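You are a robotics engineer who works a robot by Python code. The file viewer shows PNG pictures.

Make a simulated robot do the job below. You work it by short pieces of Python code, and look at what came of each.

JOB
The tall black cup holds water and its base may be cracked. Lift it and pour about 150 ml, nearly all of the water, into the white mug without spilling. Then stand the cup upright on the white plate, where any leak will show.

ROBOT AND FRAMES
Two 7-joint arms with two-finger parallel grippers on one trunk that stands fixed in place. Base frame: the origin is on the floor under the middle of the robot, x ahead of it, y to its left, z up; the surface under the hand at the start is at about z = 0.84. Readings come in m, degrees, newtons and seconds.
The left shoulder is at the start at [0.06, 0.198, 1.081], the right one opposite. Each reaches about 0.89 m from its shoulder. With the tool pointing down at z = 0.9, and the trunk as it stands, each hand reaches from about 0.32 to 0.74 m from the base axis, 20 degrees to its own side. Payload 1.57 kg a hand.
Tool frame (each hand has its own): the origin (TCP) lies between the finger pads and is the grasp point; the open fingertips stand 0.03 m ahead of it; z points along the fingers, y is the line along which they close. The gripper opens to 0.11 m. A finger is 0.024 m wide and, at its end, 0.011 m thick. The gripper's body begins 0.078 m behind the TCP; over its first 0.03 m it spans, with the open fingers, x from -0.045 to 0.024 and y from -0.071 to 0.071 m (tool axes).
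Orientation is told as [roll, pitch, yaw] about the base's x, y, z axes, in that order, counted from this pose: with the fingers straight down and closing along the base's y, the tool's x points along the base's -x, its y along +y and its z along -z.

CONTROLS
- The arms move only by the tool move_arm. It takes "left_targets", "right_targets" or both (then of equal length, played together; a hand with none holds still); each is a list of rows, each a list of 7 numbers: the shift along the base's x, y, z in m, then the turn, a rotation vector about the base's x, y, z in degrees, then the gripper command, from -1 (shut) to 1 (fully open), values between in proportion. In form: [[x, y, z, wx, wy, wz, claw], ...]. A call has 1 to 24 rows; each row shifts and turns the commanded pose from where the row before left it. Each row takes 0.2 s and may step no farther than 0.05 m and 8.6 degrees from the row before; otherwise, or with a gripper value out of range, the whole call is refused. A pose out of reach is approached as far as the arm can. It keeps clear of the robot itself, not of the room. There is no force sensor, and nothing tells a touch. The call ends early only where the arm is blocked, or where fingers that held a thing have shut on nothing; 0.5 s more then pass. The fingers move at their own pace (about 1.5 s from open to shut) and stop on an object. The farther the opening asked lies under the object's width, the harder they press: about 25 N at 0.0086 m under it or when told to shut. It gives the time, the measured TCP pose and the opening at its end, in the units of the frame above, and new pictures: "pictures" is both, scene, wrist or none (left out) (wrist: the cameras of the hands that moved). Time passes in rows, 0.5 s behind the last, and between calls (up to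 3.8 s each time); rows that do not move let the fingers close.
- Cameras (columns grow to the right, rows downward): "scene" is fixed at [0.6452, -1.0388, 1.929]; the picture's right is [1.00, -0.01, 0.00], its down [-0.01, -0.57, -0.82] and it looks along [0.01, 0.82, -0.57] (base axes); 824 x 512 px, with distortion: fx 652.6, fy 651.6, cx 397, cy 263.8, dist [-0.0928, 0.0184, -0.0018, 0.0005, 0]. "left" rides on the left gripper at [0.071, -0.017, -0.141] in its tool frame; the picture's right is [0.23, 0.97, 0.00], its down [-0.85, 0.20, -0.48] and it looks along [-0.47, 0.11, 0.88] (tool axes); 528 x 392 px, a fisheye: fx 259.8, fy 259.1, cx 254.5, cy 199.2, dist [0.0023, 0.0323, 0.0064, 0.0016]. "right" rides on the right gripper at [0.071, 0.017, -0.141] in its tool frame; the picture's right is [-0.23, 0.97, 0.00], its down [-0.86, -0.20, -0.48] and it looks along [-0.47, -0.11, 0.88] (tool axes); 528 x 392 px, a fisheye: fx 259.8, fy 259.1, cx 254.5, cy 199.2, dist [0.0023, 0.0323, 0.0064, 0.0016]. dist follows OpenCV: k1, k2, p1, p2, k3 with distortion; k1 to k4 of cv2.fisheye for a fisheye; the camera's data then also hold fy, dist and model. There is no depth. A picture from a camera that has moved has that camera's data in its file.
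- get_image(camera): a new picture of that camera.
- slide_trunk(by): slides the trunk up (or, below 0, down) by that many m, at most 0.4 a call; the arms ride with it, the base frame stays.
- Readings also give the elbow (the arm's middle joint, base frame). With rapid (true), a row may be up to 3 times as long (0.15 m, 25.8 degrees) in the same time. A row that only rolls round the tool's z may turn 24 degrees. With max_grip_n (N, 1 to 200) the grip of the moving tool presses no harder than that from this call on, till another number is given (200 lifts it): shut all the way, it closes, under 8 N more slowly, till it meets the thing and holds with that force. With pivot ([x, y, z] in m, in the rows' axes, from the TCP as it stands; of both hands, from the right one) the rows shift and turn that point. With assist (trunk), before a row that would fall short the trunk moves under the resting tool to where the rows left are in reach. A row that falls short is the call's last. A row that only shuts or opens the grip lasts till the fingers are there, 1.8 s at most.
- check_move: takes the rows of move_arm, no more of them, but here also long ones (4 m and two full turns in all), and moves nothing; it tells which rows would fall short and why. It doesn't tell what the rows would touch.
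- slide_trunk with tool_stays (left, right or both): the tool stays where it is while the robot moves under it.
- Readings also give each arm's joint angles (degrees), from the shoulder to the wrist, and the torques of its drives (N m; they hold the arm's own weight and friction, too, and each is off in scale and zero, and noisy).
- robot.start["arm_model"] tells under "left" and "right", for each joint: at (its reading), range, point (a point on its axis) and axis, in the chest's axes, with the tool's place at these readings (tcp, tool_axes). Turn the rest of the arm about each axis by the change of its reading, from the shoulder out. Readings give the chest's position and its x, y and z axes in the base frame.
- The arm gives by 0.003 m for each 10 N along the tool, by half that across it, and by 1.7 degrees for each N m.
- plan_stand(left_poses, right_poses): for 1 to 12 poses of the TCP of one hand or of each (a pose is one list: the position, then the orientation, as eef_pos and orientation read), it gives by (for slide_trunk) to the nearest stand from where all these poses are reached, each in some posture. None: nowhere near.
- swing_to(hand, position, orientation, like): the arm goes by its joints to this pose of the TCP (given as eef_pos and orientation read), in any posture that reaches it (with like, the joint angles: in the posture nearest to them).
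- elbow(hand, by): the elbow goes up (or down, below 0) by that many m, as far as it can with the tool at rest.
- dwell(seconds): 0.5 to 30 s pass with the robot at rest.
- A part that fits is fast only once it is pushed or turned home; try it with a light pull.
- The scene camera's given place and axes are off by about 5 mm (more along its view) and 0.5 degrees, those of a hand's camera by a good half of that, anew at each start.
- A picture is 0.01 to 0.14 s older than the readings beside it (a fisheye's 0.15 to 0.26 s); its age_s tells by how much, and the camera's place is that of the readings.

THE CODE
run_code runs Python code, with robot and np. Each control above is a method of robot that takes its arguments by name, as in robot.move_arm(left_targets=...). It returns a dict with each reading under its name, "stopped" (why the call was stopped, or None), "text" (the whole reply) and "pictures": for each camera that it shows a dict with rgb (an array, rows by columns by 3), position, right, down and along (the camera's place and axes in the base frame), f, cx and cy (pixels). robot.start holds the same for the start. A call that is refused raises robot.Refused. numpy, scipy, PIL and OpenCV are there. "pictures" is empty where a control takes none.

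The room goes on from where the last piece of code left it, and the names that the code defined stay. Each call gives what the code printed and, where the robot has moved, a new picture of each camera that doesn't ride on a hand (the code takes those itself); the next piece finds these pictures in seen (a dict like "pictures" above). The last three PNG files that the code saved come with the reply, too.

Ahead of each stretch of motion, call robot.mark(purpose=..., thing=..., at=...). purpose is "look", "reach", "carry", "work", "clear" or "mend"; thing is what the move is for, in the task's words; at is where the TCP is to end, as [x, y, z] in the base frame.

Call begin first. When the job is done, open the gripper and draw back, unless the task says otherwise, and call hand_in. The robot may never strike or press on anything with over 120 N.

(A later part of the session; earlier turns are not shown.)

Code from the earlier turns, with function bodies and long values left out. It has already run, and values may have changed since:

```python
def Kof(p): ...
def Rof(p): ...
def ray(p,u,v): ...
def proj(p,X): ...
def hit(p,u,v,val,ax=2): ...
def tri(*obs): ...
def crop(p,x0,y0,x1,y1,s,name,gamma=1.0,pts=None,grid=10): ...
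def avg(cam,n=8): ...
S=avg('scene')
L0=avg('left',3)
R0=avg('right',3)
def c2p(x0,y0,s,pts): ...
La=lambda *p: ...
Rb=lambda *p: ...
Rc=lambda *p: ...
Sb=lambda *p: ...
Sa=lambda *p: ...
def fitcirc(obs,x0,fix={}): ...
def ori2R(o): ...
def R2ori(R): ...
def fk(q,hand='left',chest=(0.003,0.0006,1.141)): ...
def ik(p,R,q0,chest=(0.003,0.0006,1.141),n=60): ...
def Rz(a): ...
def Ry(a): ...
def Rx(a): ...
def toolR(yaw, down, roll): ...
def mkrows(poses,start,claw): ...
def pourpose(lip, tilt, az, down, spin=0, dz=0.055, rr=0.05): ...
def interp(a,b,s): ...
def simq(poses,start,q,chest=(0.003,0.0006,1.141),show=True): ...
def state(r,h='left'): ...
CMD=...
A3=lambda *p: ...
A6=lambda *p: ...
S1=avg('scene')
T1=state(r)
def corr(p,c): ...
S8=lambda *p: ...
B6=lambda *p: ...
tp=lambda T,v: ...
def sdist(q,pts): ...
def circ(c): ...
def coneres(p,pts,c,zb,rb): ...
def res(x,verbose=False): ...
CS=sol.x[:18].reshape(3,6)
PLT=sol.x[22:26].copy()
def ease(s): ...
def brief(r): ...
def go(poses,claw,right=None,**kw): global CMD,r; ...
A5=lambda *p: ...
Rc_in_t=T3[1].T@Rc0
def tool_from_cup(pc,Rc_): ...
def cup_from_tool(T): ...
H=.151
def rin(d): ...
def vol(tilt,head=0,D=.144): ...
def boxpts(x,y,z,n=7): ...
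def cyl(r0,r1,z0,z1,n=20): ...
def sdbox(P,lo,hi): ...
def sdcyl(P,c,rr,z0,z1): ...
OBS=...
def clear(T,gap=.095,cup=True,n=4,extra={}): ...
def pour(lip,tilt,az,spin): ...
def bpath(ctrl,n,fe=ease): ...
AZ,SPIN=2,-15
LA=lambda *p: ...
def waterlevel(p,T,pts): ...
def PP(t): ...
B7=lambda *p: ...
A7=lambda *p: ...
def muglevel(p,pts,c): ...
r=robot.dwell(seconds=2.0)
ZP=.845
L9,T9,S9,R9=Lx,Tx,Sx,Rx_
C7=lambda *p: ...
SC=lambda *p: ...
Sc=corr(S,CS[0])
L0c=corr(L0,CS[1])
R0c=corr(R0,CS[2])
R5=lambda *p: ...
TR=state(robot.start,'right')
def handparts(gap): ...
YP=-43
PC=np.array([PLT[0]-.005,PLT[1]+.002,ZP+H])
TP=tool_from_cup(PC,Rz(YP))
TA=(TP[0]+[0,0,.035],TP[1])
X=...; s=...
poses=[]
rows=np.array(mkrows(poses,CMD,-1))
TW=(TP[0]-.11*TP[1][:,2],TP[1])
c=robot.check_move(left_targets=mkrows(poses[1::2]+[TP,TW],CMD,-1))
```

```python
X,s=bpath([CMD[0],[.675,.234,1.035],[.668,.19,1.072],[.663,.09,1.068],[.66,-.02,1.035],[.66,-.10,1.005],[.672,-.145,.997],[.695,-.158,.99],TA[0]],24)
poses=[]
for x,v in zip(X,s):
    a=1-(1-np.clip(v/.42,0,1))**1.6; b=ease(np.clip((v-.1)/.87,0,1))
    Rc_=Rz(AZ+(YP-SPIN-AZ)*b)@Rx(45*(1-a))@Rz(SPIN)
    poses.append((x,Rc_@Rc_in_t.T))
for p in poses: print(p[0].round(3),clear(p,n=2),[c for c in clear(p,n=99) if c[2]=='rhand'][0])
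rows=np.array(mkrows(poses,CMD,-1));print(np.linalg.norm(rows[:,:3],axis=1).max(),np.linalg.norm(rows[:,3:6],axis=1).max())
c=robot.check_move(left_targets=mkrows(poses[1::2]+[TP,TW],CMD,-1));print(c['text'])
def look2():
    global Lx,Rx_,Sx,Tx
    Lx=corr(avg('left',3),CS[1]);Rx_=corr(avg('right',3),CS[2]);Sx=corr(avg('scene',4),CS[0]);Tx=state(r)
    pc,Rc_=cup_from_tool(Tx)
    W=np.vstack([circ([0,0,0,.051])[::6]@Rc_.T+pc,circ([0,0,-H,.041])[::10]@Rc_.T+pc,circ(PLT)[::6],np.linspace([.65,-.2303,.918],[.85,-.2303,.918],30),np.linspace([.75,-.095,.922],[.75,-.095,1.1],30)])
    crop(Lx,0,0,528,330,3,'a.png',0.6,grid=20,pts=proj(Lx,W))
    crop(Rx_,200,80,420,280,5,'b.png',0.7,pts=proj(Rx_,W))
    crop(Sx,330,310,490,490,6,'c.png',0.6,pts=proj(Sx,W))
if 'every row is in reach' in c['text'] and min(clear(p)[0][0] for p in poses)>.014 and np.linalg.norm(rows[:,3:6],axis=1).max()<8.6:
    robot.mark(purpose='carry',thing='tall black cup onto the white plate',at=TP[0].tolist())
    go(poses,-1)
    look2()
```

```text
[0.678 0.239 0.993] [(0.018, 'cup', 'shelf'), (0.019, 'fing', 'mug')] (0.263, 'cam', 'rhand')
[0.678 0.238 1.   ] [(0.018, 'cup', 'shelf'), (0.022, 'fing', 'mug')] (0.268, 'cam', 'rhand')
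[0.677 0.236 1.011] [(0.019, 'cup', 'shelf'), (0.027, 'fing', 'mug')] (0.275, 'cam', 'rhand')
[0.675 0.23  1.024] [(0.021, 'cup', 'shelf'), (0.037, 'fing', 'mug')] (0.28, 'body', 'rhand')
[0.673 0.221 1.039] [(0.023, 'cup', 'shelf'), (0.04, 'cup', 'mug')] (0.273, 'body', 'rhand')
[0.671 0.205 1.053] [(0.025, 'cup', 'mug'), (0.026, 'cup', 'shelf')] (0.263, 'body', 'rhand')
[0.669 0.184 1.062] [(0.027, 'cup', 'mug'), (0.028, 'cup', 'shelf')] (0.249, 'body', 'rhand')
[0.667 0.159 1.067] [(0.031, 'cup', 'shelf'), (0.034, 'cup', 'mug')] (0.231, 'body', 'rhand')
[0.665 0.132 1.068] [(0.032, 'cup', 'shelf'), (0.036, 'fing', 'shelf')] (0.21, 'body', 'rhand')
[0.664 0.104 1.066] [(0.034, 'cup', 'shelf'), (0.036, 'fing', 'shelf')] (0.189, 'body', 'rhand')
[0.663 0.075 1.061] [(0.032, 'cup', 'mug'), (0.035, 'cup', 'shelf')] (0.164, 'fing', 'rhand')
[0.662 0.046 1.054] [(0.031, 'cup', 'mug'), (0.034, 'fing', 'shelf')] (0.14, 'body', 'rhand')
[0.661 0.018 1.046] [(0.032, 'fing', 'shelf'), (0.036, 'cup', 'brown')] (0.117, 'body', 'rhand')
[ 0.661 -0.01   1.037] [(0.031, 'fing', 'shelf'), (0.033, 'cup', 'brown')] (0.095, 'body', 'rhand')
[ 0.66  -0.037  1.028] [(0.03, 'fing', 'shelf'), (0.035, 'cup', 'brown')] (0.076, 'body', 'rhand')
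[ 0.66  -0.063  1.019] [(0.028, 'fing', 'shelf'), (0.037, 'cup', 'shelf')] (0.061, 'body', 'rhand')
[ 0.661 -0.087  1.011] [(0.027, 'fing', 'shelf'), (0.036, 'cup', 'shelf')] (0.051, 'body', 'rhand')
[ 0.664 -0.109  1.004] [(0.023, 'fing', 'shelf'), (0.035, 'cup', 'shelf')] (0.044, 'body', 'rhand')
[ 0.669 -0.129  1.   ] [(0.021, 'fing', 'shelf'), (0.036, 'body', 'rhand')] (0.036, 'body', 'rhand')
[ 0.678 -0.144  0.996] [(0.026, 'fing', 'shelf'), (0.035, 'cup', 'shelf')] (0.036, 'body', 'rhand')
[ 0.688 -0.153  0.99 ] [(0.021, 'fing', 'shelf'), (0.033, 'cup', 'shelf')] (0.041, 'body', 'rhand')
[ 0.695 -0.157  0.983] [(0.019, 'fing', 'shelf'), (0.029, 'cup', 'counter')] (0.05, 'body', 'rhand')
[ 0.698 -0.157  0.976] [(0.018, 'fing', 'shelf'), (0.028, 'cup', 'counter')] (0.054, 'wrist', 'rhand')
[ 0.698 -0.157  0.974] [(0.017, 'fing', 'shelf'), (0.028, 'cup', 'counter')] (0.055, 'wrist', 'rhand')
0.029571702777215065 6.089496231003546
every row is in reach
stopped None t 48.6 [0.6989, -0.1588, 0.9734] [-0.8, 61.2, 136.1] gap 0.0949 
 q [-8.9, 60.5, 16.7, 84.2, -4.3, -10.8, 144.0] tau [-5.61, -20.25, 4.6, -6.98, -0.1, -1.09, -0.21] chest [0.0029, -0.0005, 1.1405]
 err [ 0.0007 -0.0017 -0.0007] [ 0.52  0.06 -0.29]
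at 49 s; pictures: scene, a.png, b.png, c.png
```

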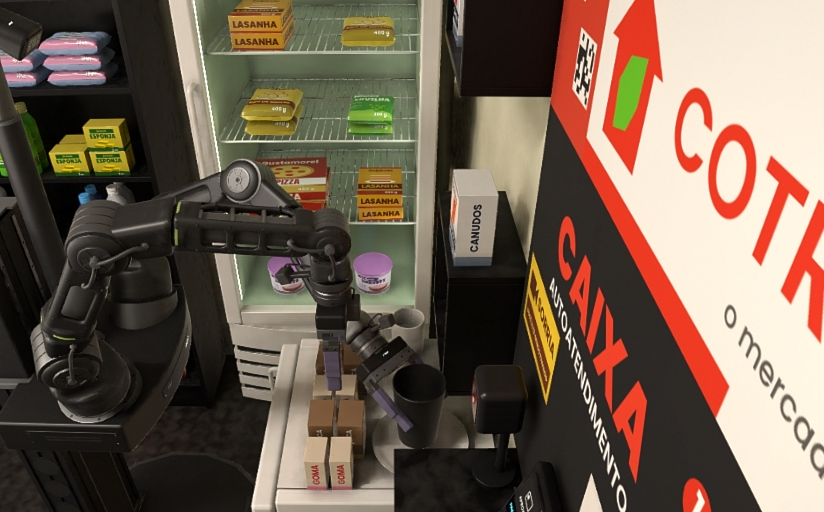

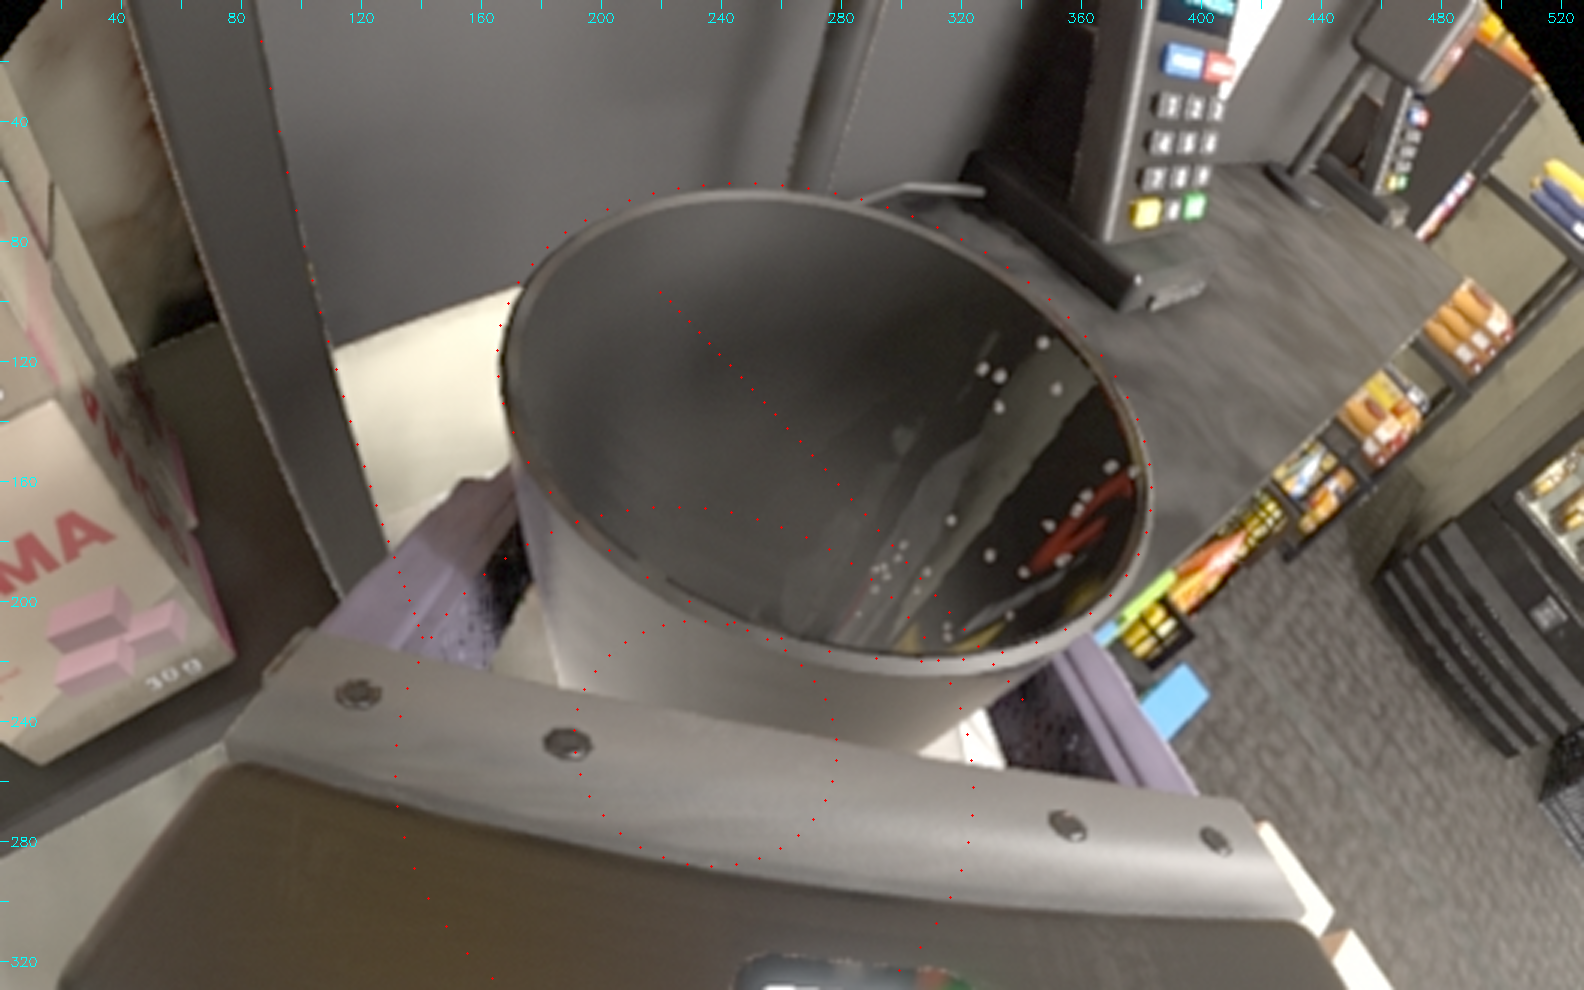

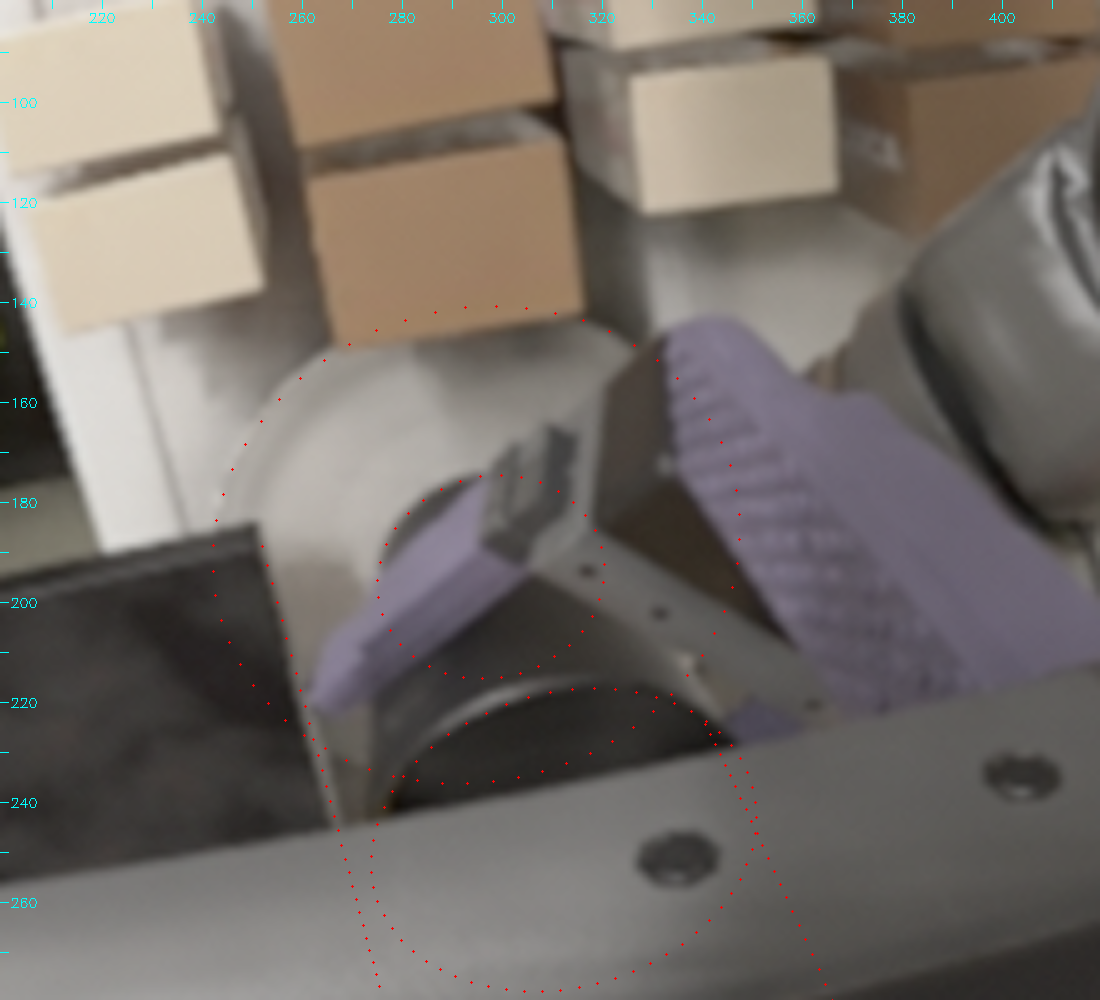

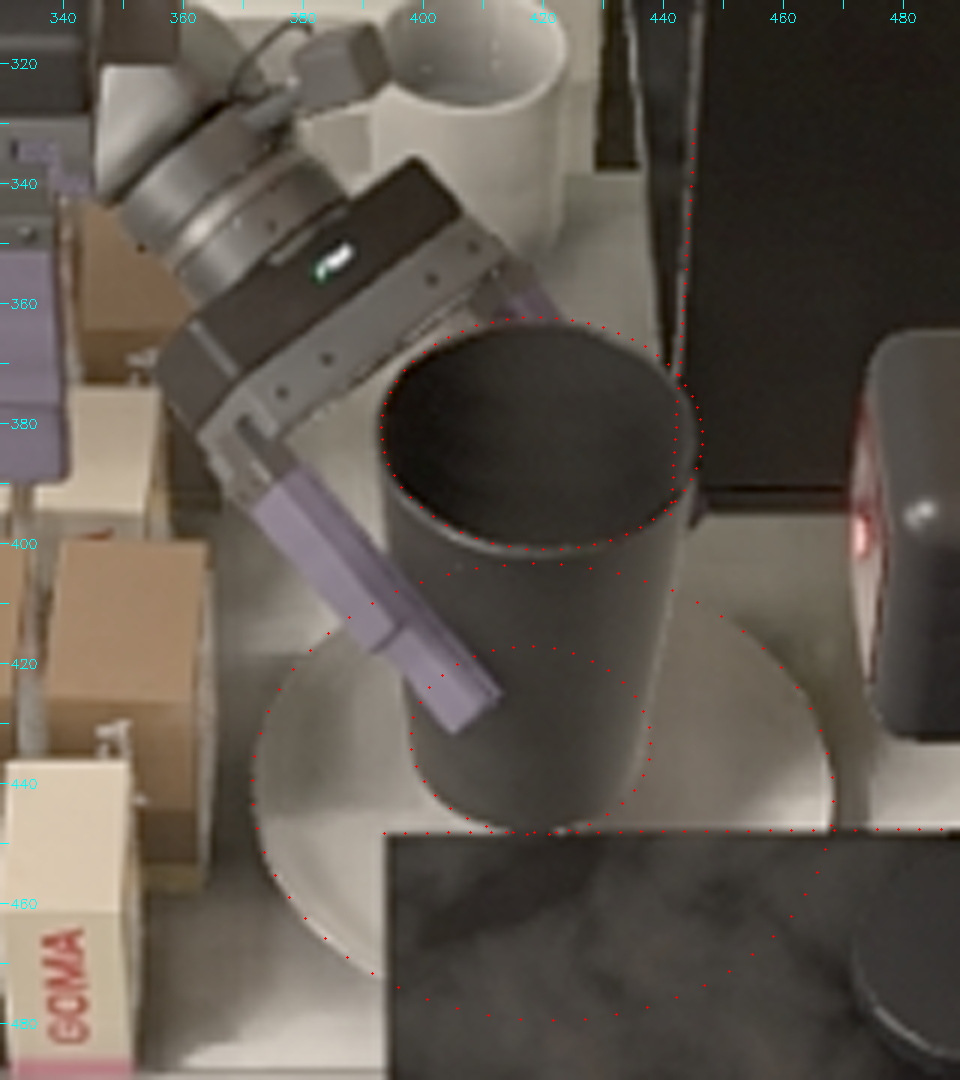

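```python
def tau(n=1): return np.array(r['left_joint torques'])
TP=(TP[0]+[-.0005,.001,0],TP[1])
robot.mark(purpose='carry',thing='tall black cup onto the white plate',at=TP[0].tolist())
go([interp(CMD,(TP[0]+[0,0,.006],TP[1]),1-(1-s)**1.8) for s in np.linspace(0,1,7)[1:]],-1)
t0=tau()
for k in range(2):
    go([(CMD[0]-[0,0,.002],CMD[1])],-1)
    d=tau()-t0; print('dtau',d)
    if d[5]>.25 or d[3]>1.2: break
look2()
```

```text
stopped None t 50.2 [0.6962, -0.1579, 0.9433] [-0.8, 61.2, 136.1] gap 0.0949 
 q [-6.7, 64.2, 18.2, 83.5, -6.0, -13.0, 142.7] tau [-5.64, -20.28, 4.78, -6.69, -0.1, -1.12, -0.21] chest [0.0029, -0.0005, 1.1404]
 err [-0.0015 -0.0018 -0.0018] [ 0.52  0.06 -0.29]
stopped None t 50.7 [0.6981, -0.1576, 0.942] [-0.8, 61.2, 136.1] gap 0.0949 
 q [-6.7, 64.5, 18.2, 83.3, -6.1, -13.0, 142.6] tau [-5.29, -19.54, 5.23, -6.78, -0.23, -1.17, -0.25] chest [0.0029, -0.0005, 1.1404]
 err [ 0.0004 -0.0015 -0.0011] [ 0.52  0.06 -0.29]
dtau [ 0.35  0.74  0.45 -0.09 -0.13 -0.05 -0.04]
stopped None t 51.2 [0.6975, -0.1581, 0.9398] [-0.8, 61.2, 136.1] gap 0.0949 
 q [-6.6, 64.8, 18.3, 83.1, -6.2, -13.1, 142.6] tau [-5.36, -19.65, 5.2, -6.7, -0.25, -1.15, -0.23] chest [0.0029, -0.0005, 1.1404]
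 err [-0.0002 -0.002  -0.0013] [ 0.52  0.06 -0.29]
dtau [ 0.28  0.63  0.42 -0.01 -0.15 -0.03 -0.02]
at 51 s; pictures: scene, a.png, b.png, c.png
```

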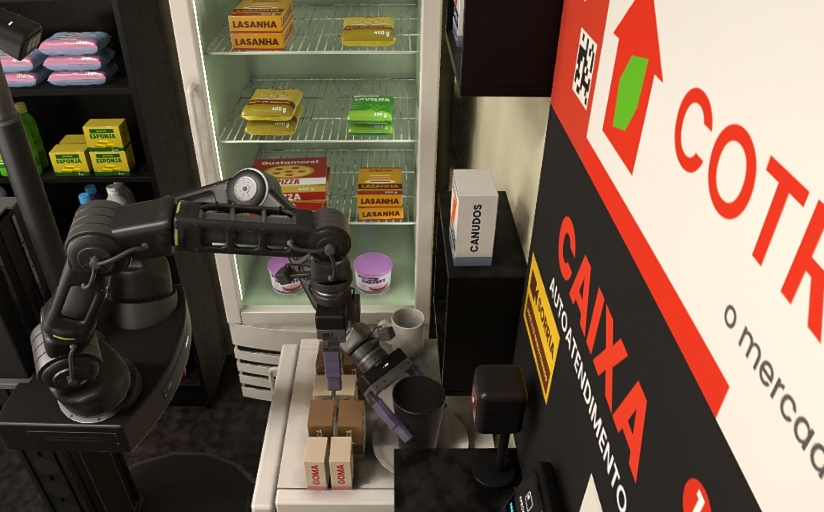

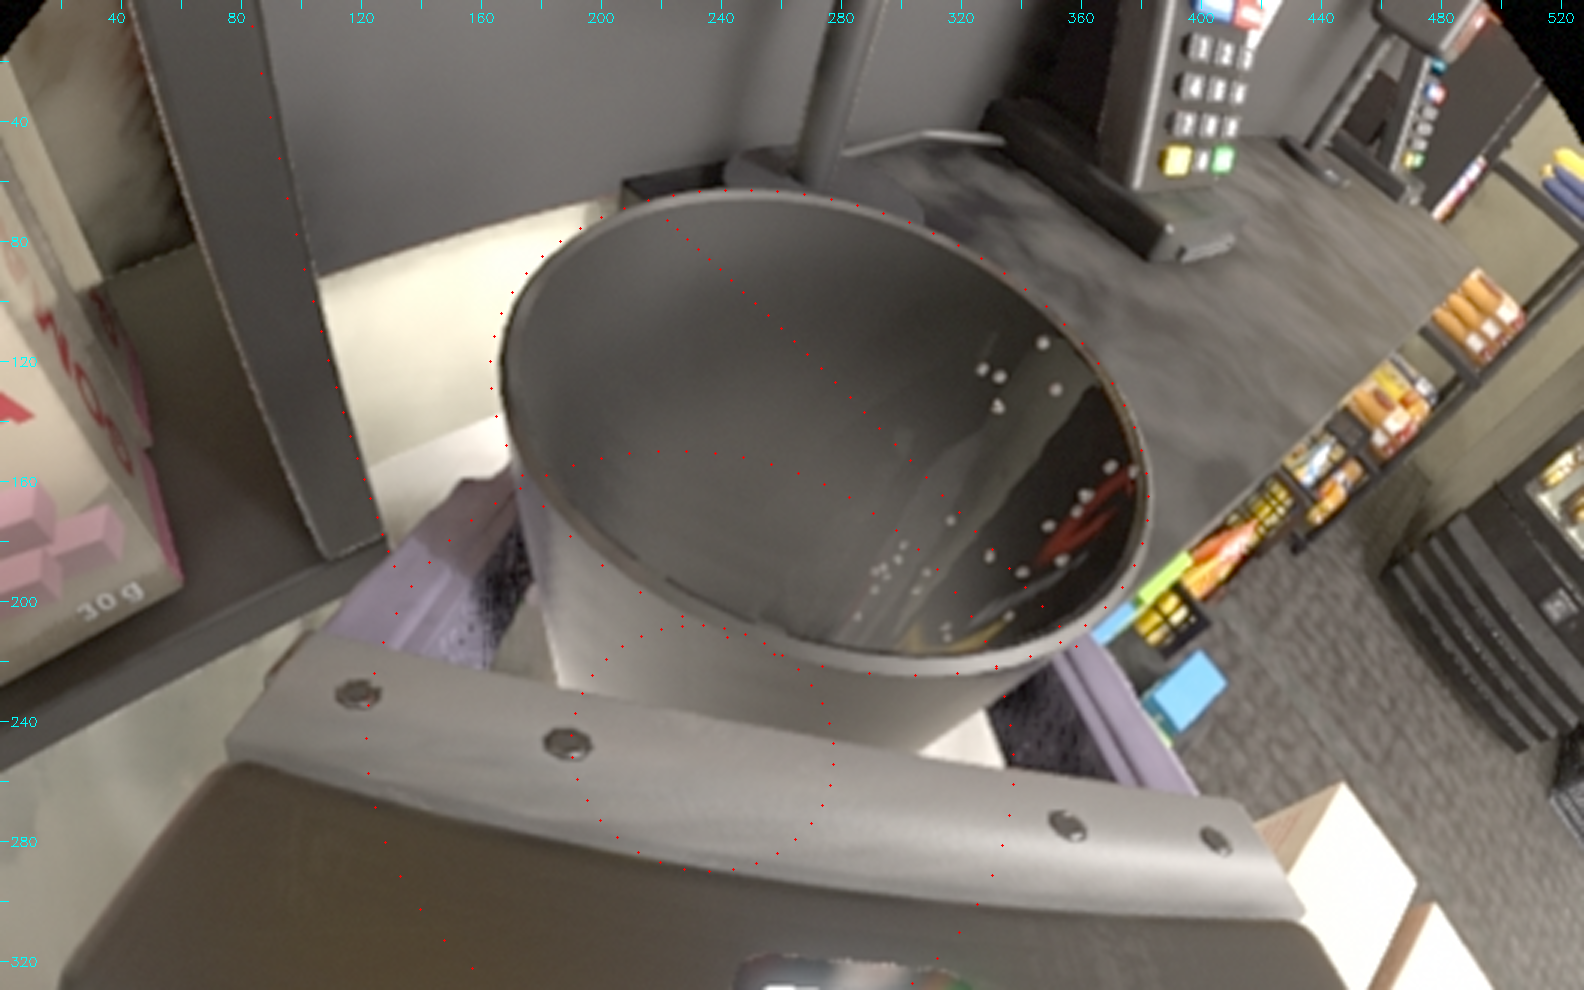

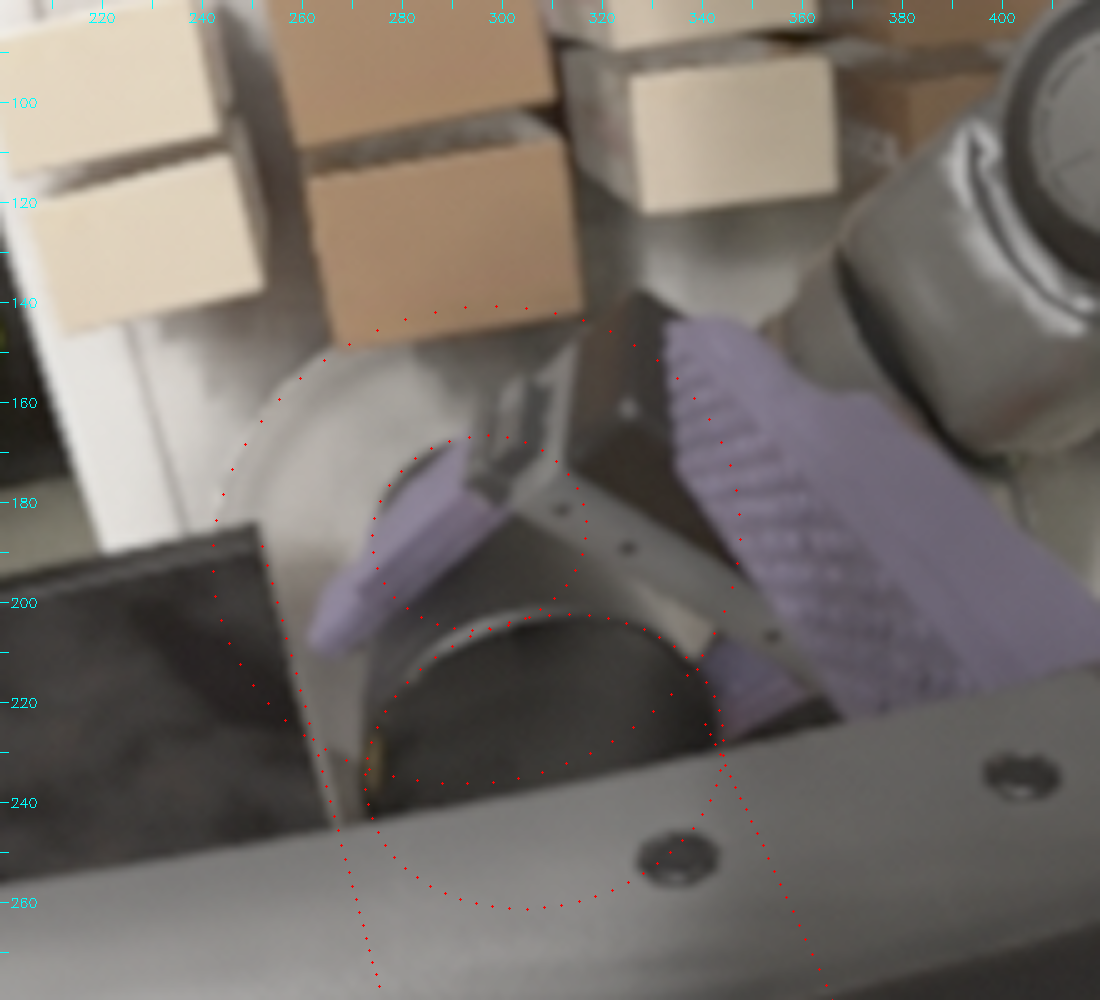

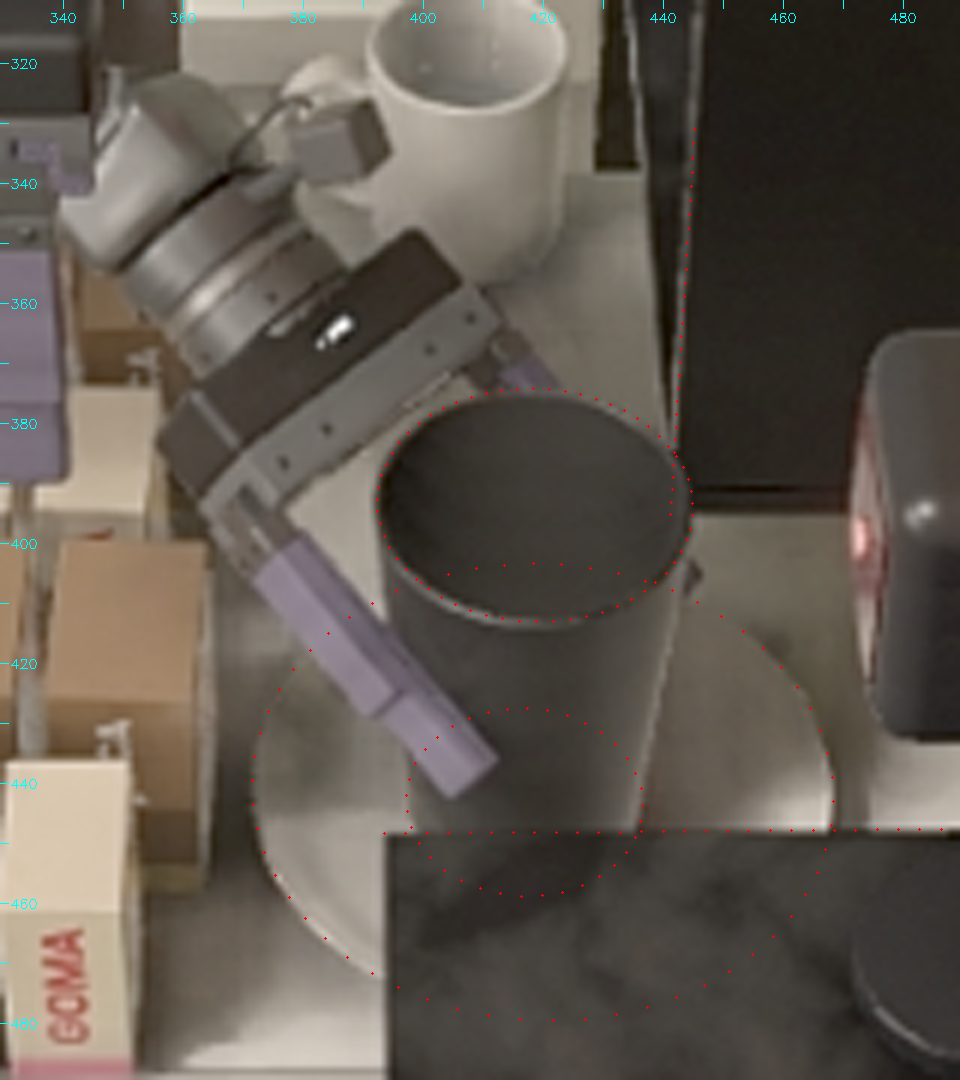

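```python
t0=tau()
for k in range(4):
    go([(CMD[0]-[0,0,.0017],CMD[1])],-1)
    d=tau()-t0; print('dtau',d)
    if d[5]>.2 or d[3]>1.0: break
```

```text
stopped None t 51.6 [0.6976, -0.1576, 0.9394] [-0.8, 61.2, 136.1] gap 0.0949 
 q [-6.4, 64.9, 18.5, 83.1, -6.4, -13.2, 142.5] tau [-5.21, -18.4, 4.39, -6.1, -0.17, -0.88, -0.27] chest [0.0027, -0.0005, 1.1405]
 err [-0.0001 -0.0015  0.    ] [ 0.52  0.06 -0.29]
dtau [ 0.15  1.25 -0.81  0.6   0.08  0.27 -0.04]
at 52 s; pictures: scene
```

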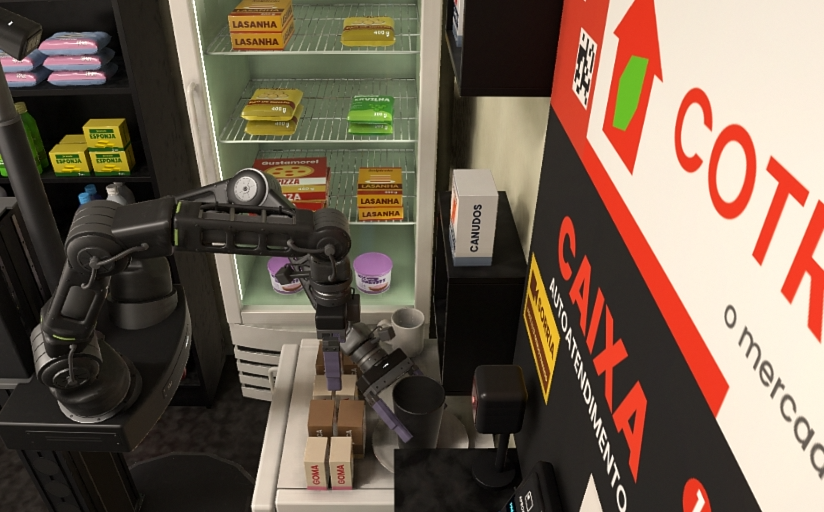

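```python
back=-CMD[1][:,2]
END=CMD[0]+.115*back+[0,.005,.012]
robot.mark(purpose='clear',thing='tall black cup',at=END.tolist())
go([CMD],1)
look2()
pc,_=cup_from_tool(Tx)
def sdcup(P):
    rr=.051-(np.clip(pc[2]-P[:,2],0,H))*.0098/.149
    q=np.c_[np.hypot(P[:,0]-pc[0],P[:,1]-pc[1])-rr,P[:,2]-pc[2]]
    return np.linalg.norm(np.maximum(q,0),axis=1)+np.minimum(q.max(1),0)
X,s=bpath([CMD[0],CMD[0]+.04*back,CMD[0]+.08*back,END],9)
out=[(x,CMD[1]) for x in X]
for p in out: print(p[0].round(3),clear((p[0]+Tx[0]-CMD[0],Tx[1]),gap=.11,cup=False,n=4,extra={'cup':sdcup}))
```

```text
stopped None t 52.6 [0.6972, -0.1567, 0.9381] [-0.6, 61.1, 136.4] gap 0.1099 
 q [-6.1, 65.1, 18.6, 83.1, -6.5, -13.2, 142.5] tau [-5.74, -19.32, 4.27, -6.11, -0.03, -0.76, -0.18] chest [0.0027, -0.0005, 1.1405]
 err [-0.0005 -0.0006 -0.0013] [ 0.52  0.2  -0.16]
[ 0.695 -0.154  0.941] [(0.007, 'fing', 'cup'), (0.01, 'fing', 'shelf'), (0.011, 'fing', 'counter'), (0.012, 'body', 'cup')]
[ 0.688 -0.147  0.947] [(0.007, 'fing', 'cup'), (0.013, 'fing', 'shelf'), (0.02, 'fing', 'counter'), (0.022, 'body', 'brown')]
[ 0.677 -0.137  0.955] [(0.007, 'fing', 'cup'), (0.015, 'fing', 'shelf'), (0.024, 'fing', 'brown'), (0.03, 'body', 'brown')]
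[ 0.665 -0.125  0.965] [(0.008, 'fing', 'cup'), (0.018, 'fing', 'shelf'), (0.024, 'fing', 'brown'), (0.035, 'lug', 'beige')]
[ 0.652 -0.113  0.976] [(0.014, 'fing', 'cup'), (0.027, 'fing', 'brown'), (0.03, 'fing', 'shelf'), (0.039, 'lug', 'brown')]
[ 0.641 -0.101  0.986] [(0.023, 'fing', 'cup'), (0.029, 'fing', 'brown'), (0.041, 'fing', 'shelf'), (0.046, 'lug', 'brown')]
[ 0.632 -0.091  0.996] [(0.031, 'fing', 'cup'), (0.032, 'fing', 'brown'), (0.05, 'fing', 'beige'), (0.05, 'fing', 'shelf')]
[ 0.626 -0.085  1.003] [(0.037, 'fing', 'brown'), (0.037, 'fing', 'cup'), (0.053, 'fing', 'beige'), (0.056, 'fing', 'shelf')]
[ 0.624 -0.082  1.006] [(0.04, 'fing', 'brown'), (0.04, 'fing', 'cup'), (0.055, 'fing', 'beige'), (0.058, 'fing', 'shelf')]
at 53 s; pictures: scene, a.png, b.png, c.png
```

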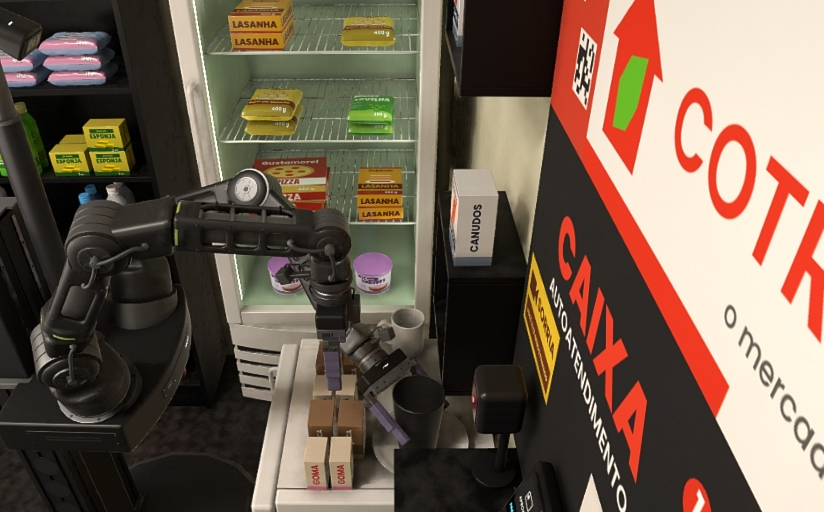

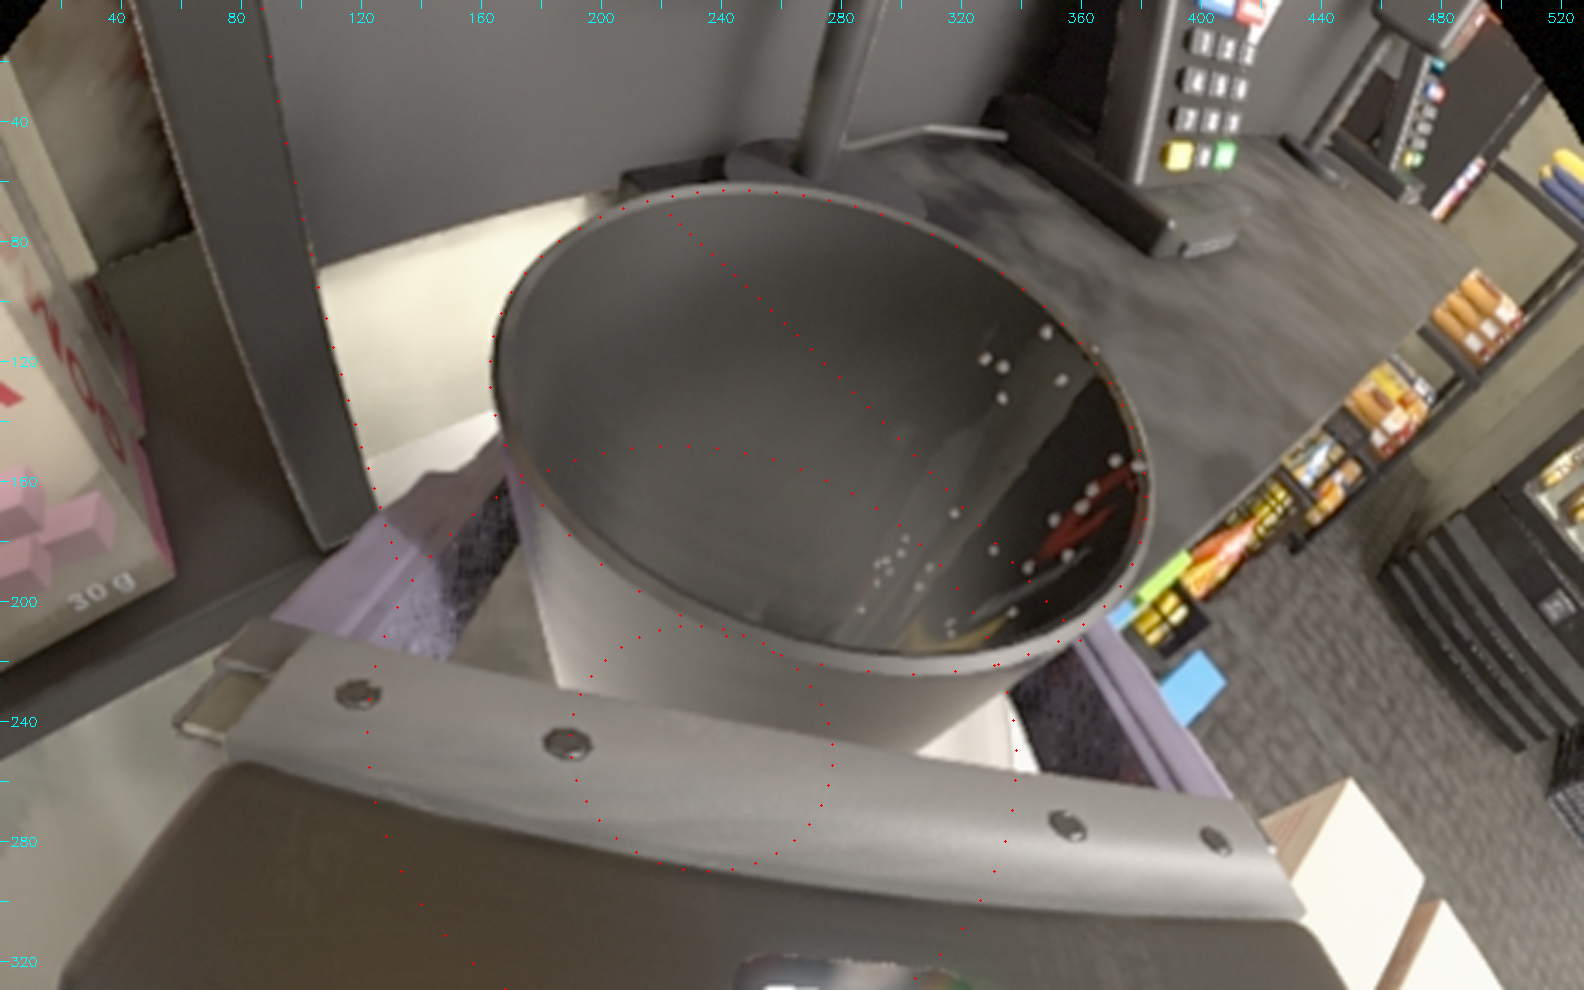

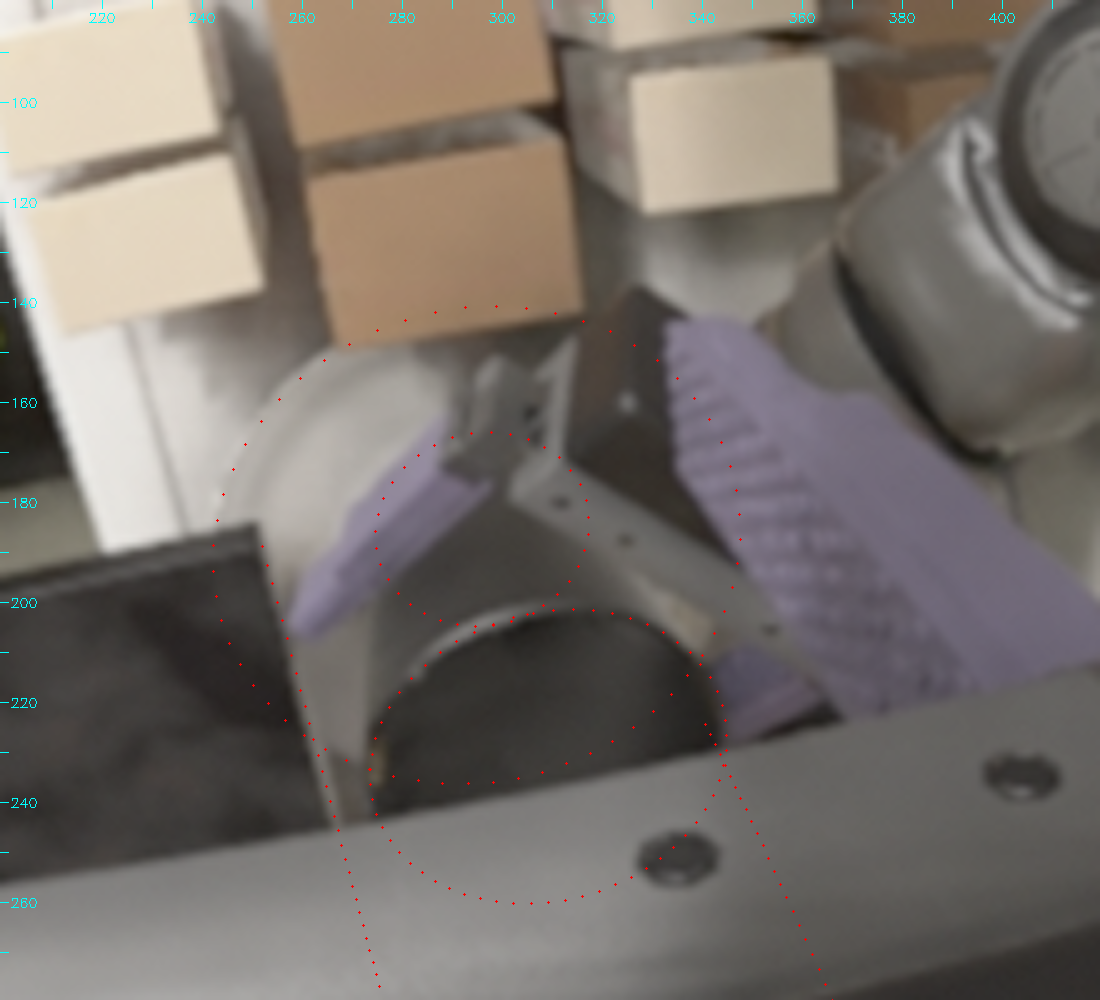

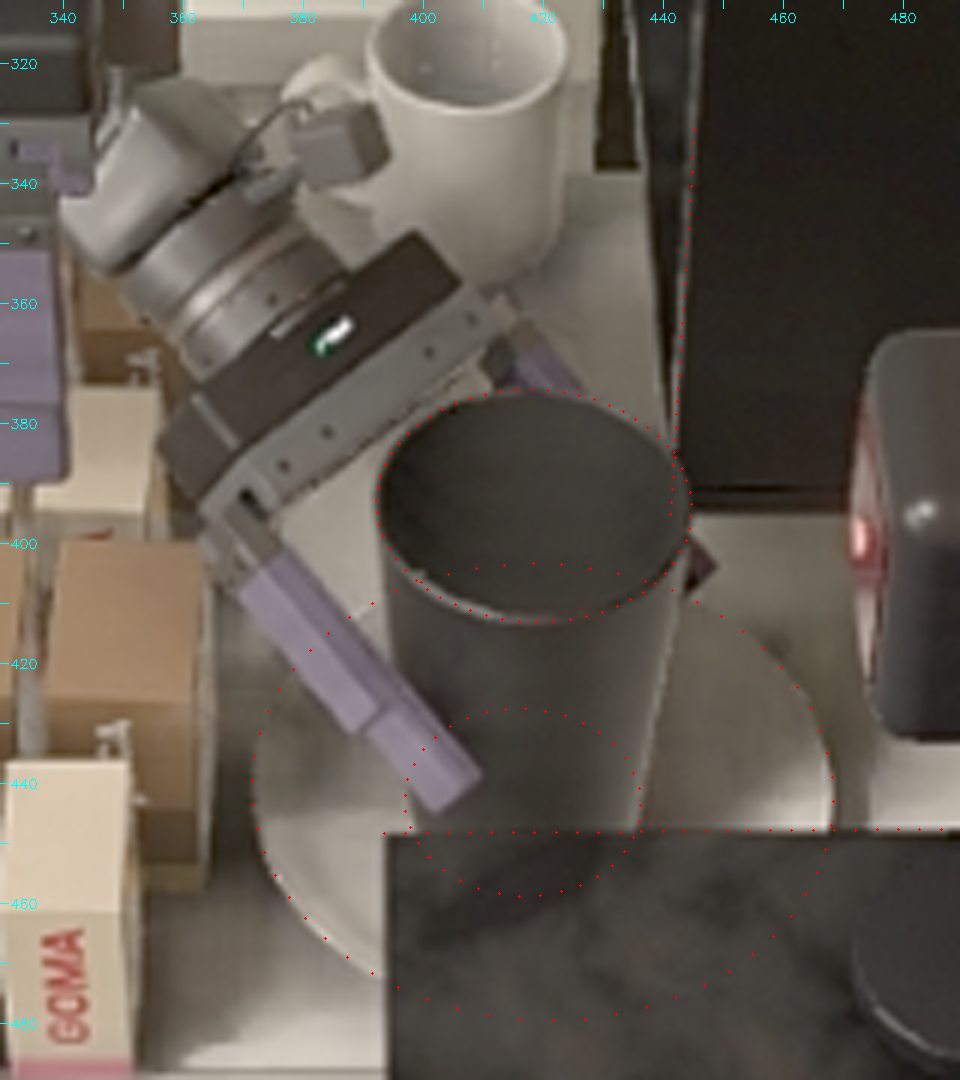

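```python
END=np.array([.59,-.015,1.07])
X,s=bpath([CMD[0],CMD[0]+.04*back,CMD[0]+.08*back,CMD[0]+.12*back+[0,.005,.008],END],12)
out=[(x,CMD[1]) for x in X]
cl=[clear((p[0]+Tx[0]-CMD[0],Tx[1]),gap=.11,cup=False,n=99,extra={'cup':sdcup}) for p in out]
print([c[0] for c in cl]); rh=min(x[0] for c in cl for x in c if x[2]=='rhand'); print(rh)
if min(c[0][0] for c in cl)>=.006 and rh>.035:
    robot.mark(purpose='clear',thing='tall black cup',at=END.tolist())
    go(out,1)
    Lf=corr(avg('left',3),CS[1]);Rf=corr(avg('right',3),CS[2]);Sf=corr(avg('scene',4),CS[0])
    W=np.vstack([circ([pc[0],pc[1],.996,.051])[::8],circ([pc[0],pc[1],.846,.041])[::10]])
    crop(Lf,0,0,528,330,3,'a.png',0.8,grid=20,pts=proj(Lf,W))
    crop(Rf,170,20,528,280,4,'b.png',0.9,grid=20,pts=proj(Rf,W))
    crop(Sf,280,150,540,500,4,'c.png',0.8,grid=20)
```

```text
[(0.007, 'fing', 'cup'), (0.007, 'fing', 'cup'), (0.007, 'fing', 'cup'), (0.01, 'fing', 'cup'), (0.02, 'fing', 'cup'), (0.032, 'fing', 'brown'), (0.047, 'fing', 'brown'), (0.065, 'fing', 'brown'), (0.066, 'fing', 'rhand'), (0.065, 'fing', 'rhand'), (0.065, 'fing', 'rhand'), (0.065, 'fing', 'rhand')]
0.063
stopped None t 55.6 [0.5892, -0.0155, 1.0708] [-0.6, 61.1, 136.4] gap 0.1099 
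 q [20.7, 27.5, 37.2, 121.0, -15.4, -9.8, 151.1] tau [-3.55, -12.38, 4.29, -6.32, -0.06, -0.98, -0.2] chest [0.0022, 0.0001, 1.1401]
 err [-0.0008 -0.0005  0.0008] [ 0.52  0.2  -0.16]
at 56 s; pictures: scene, a.png, b.png, c.png
```

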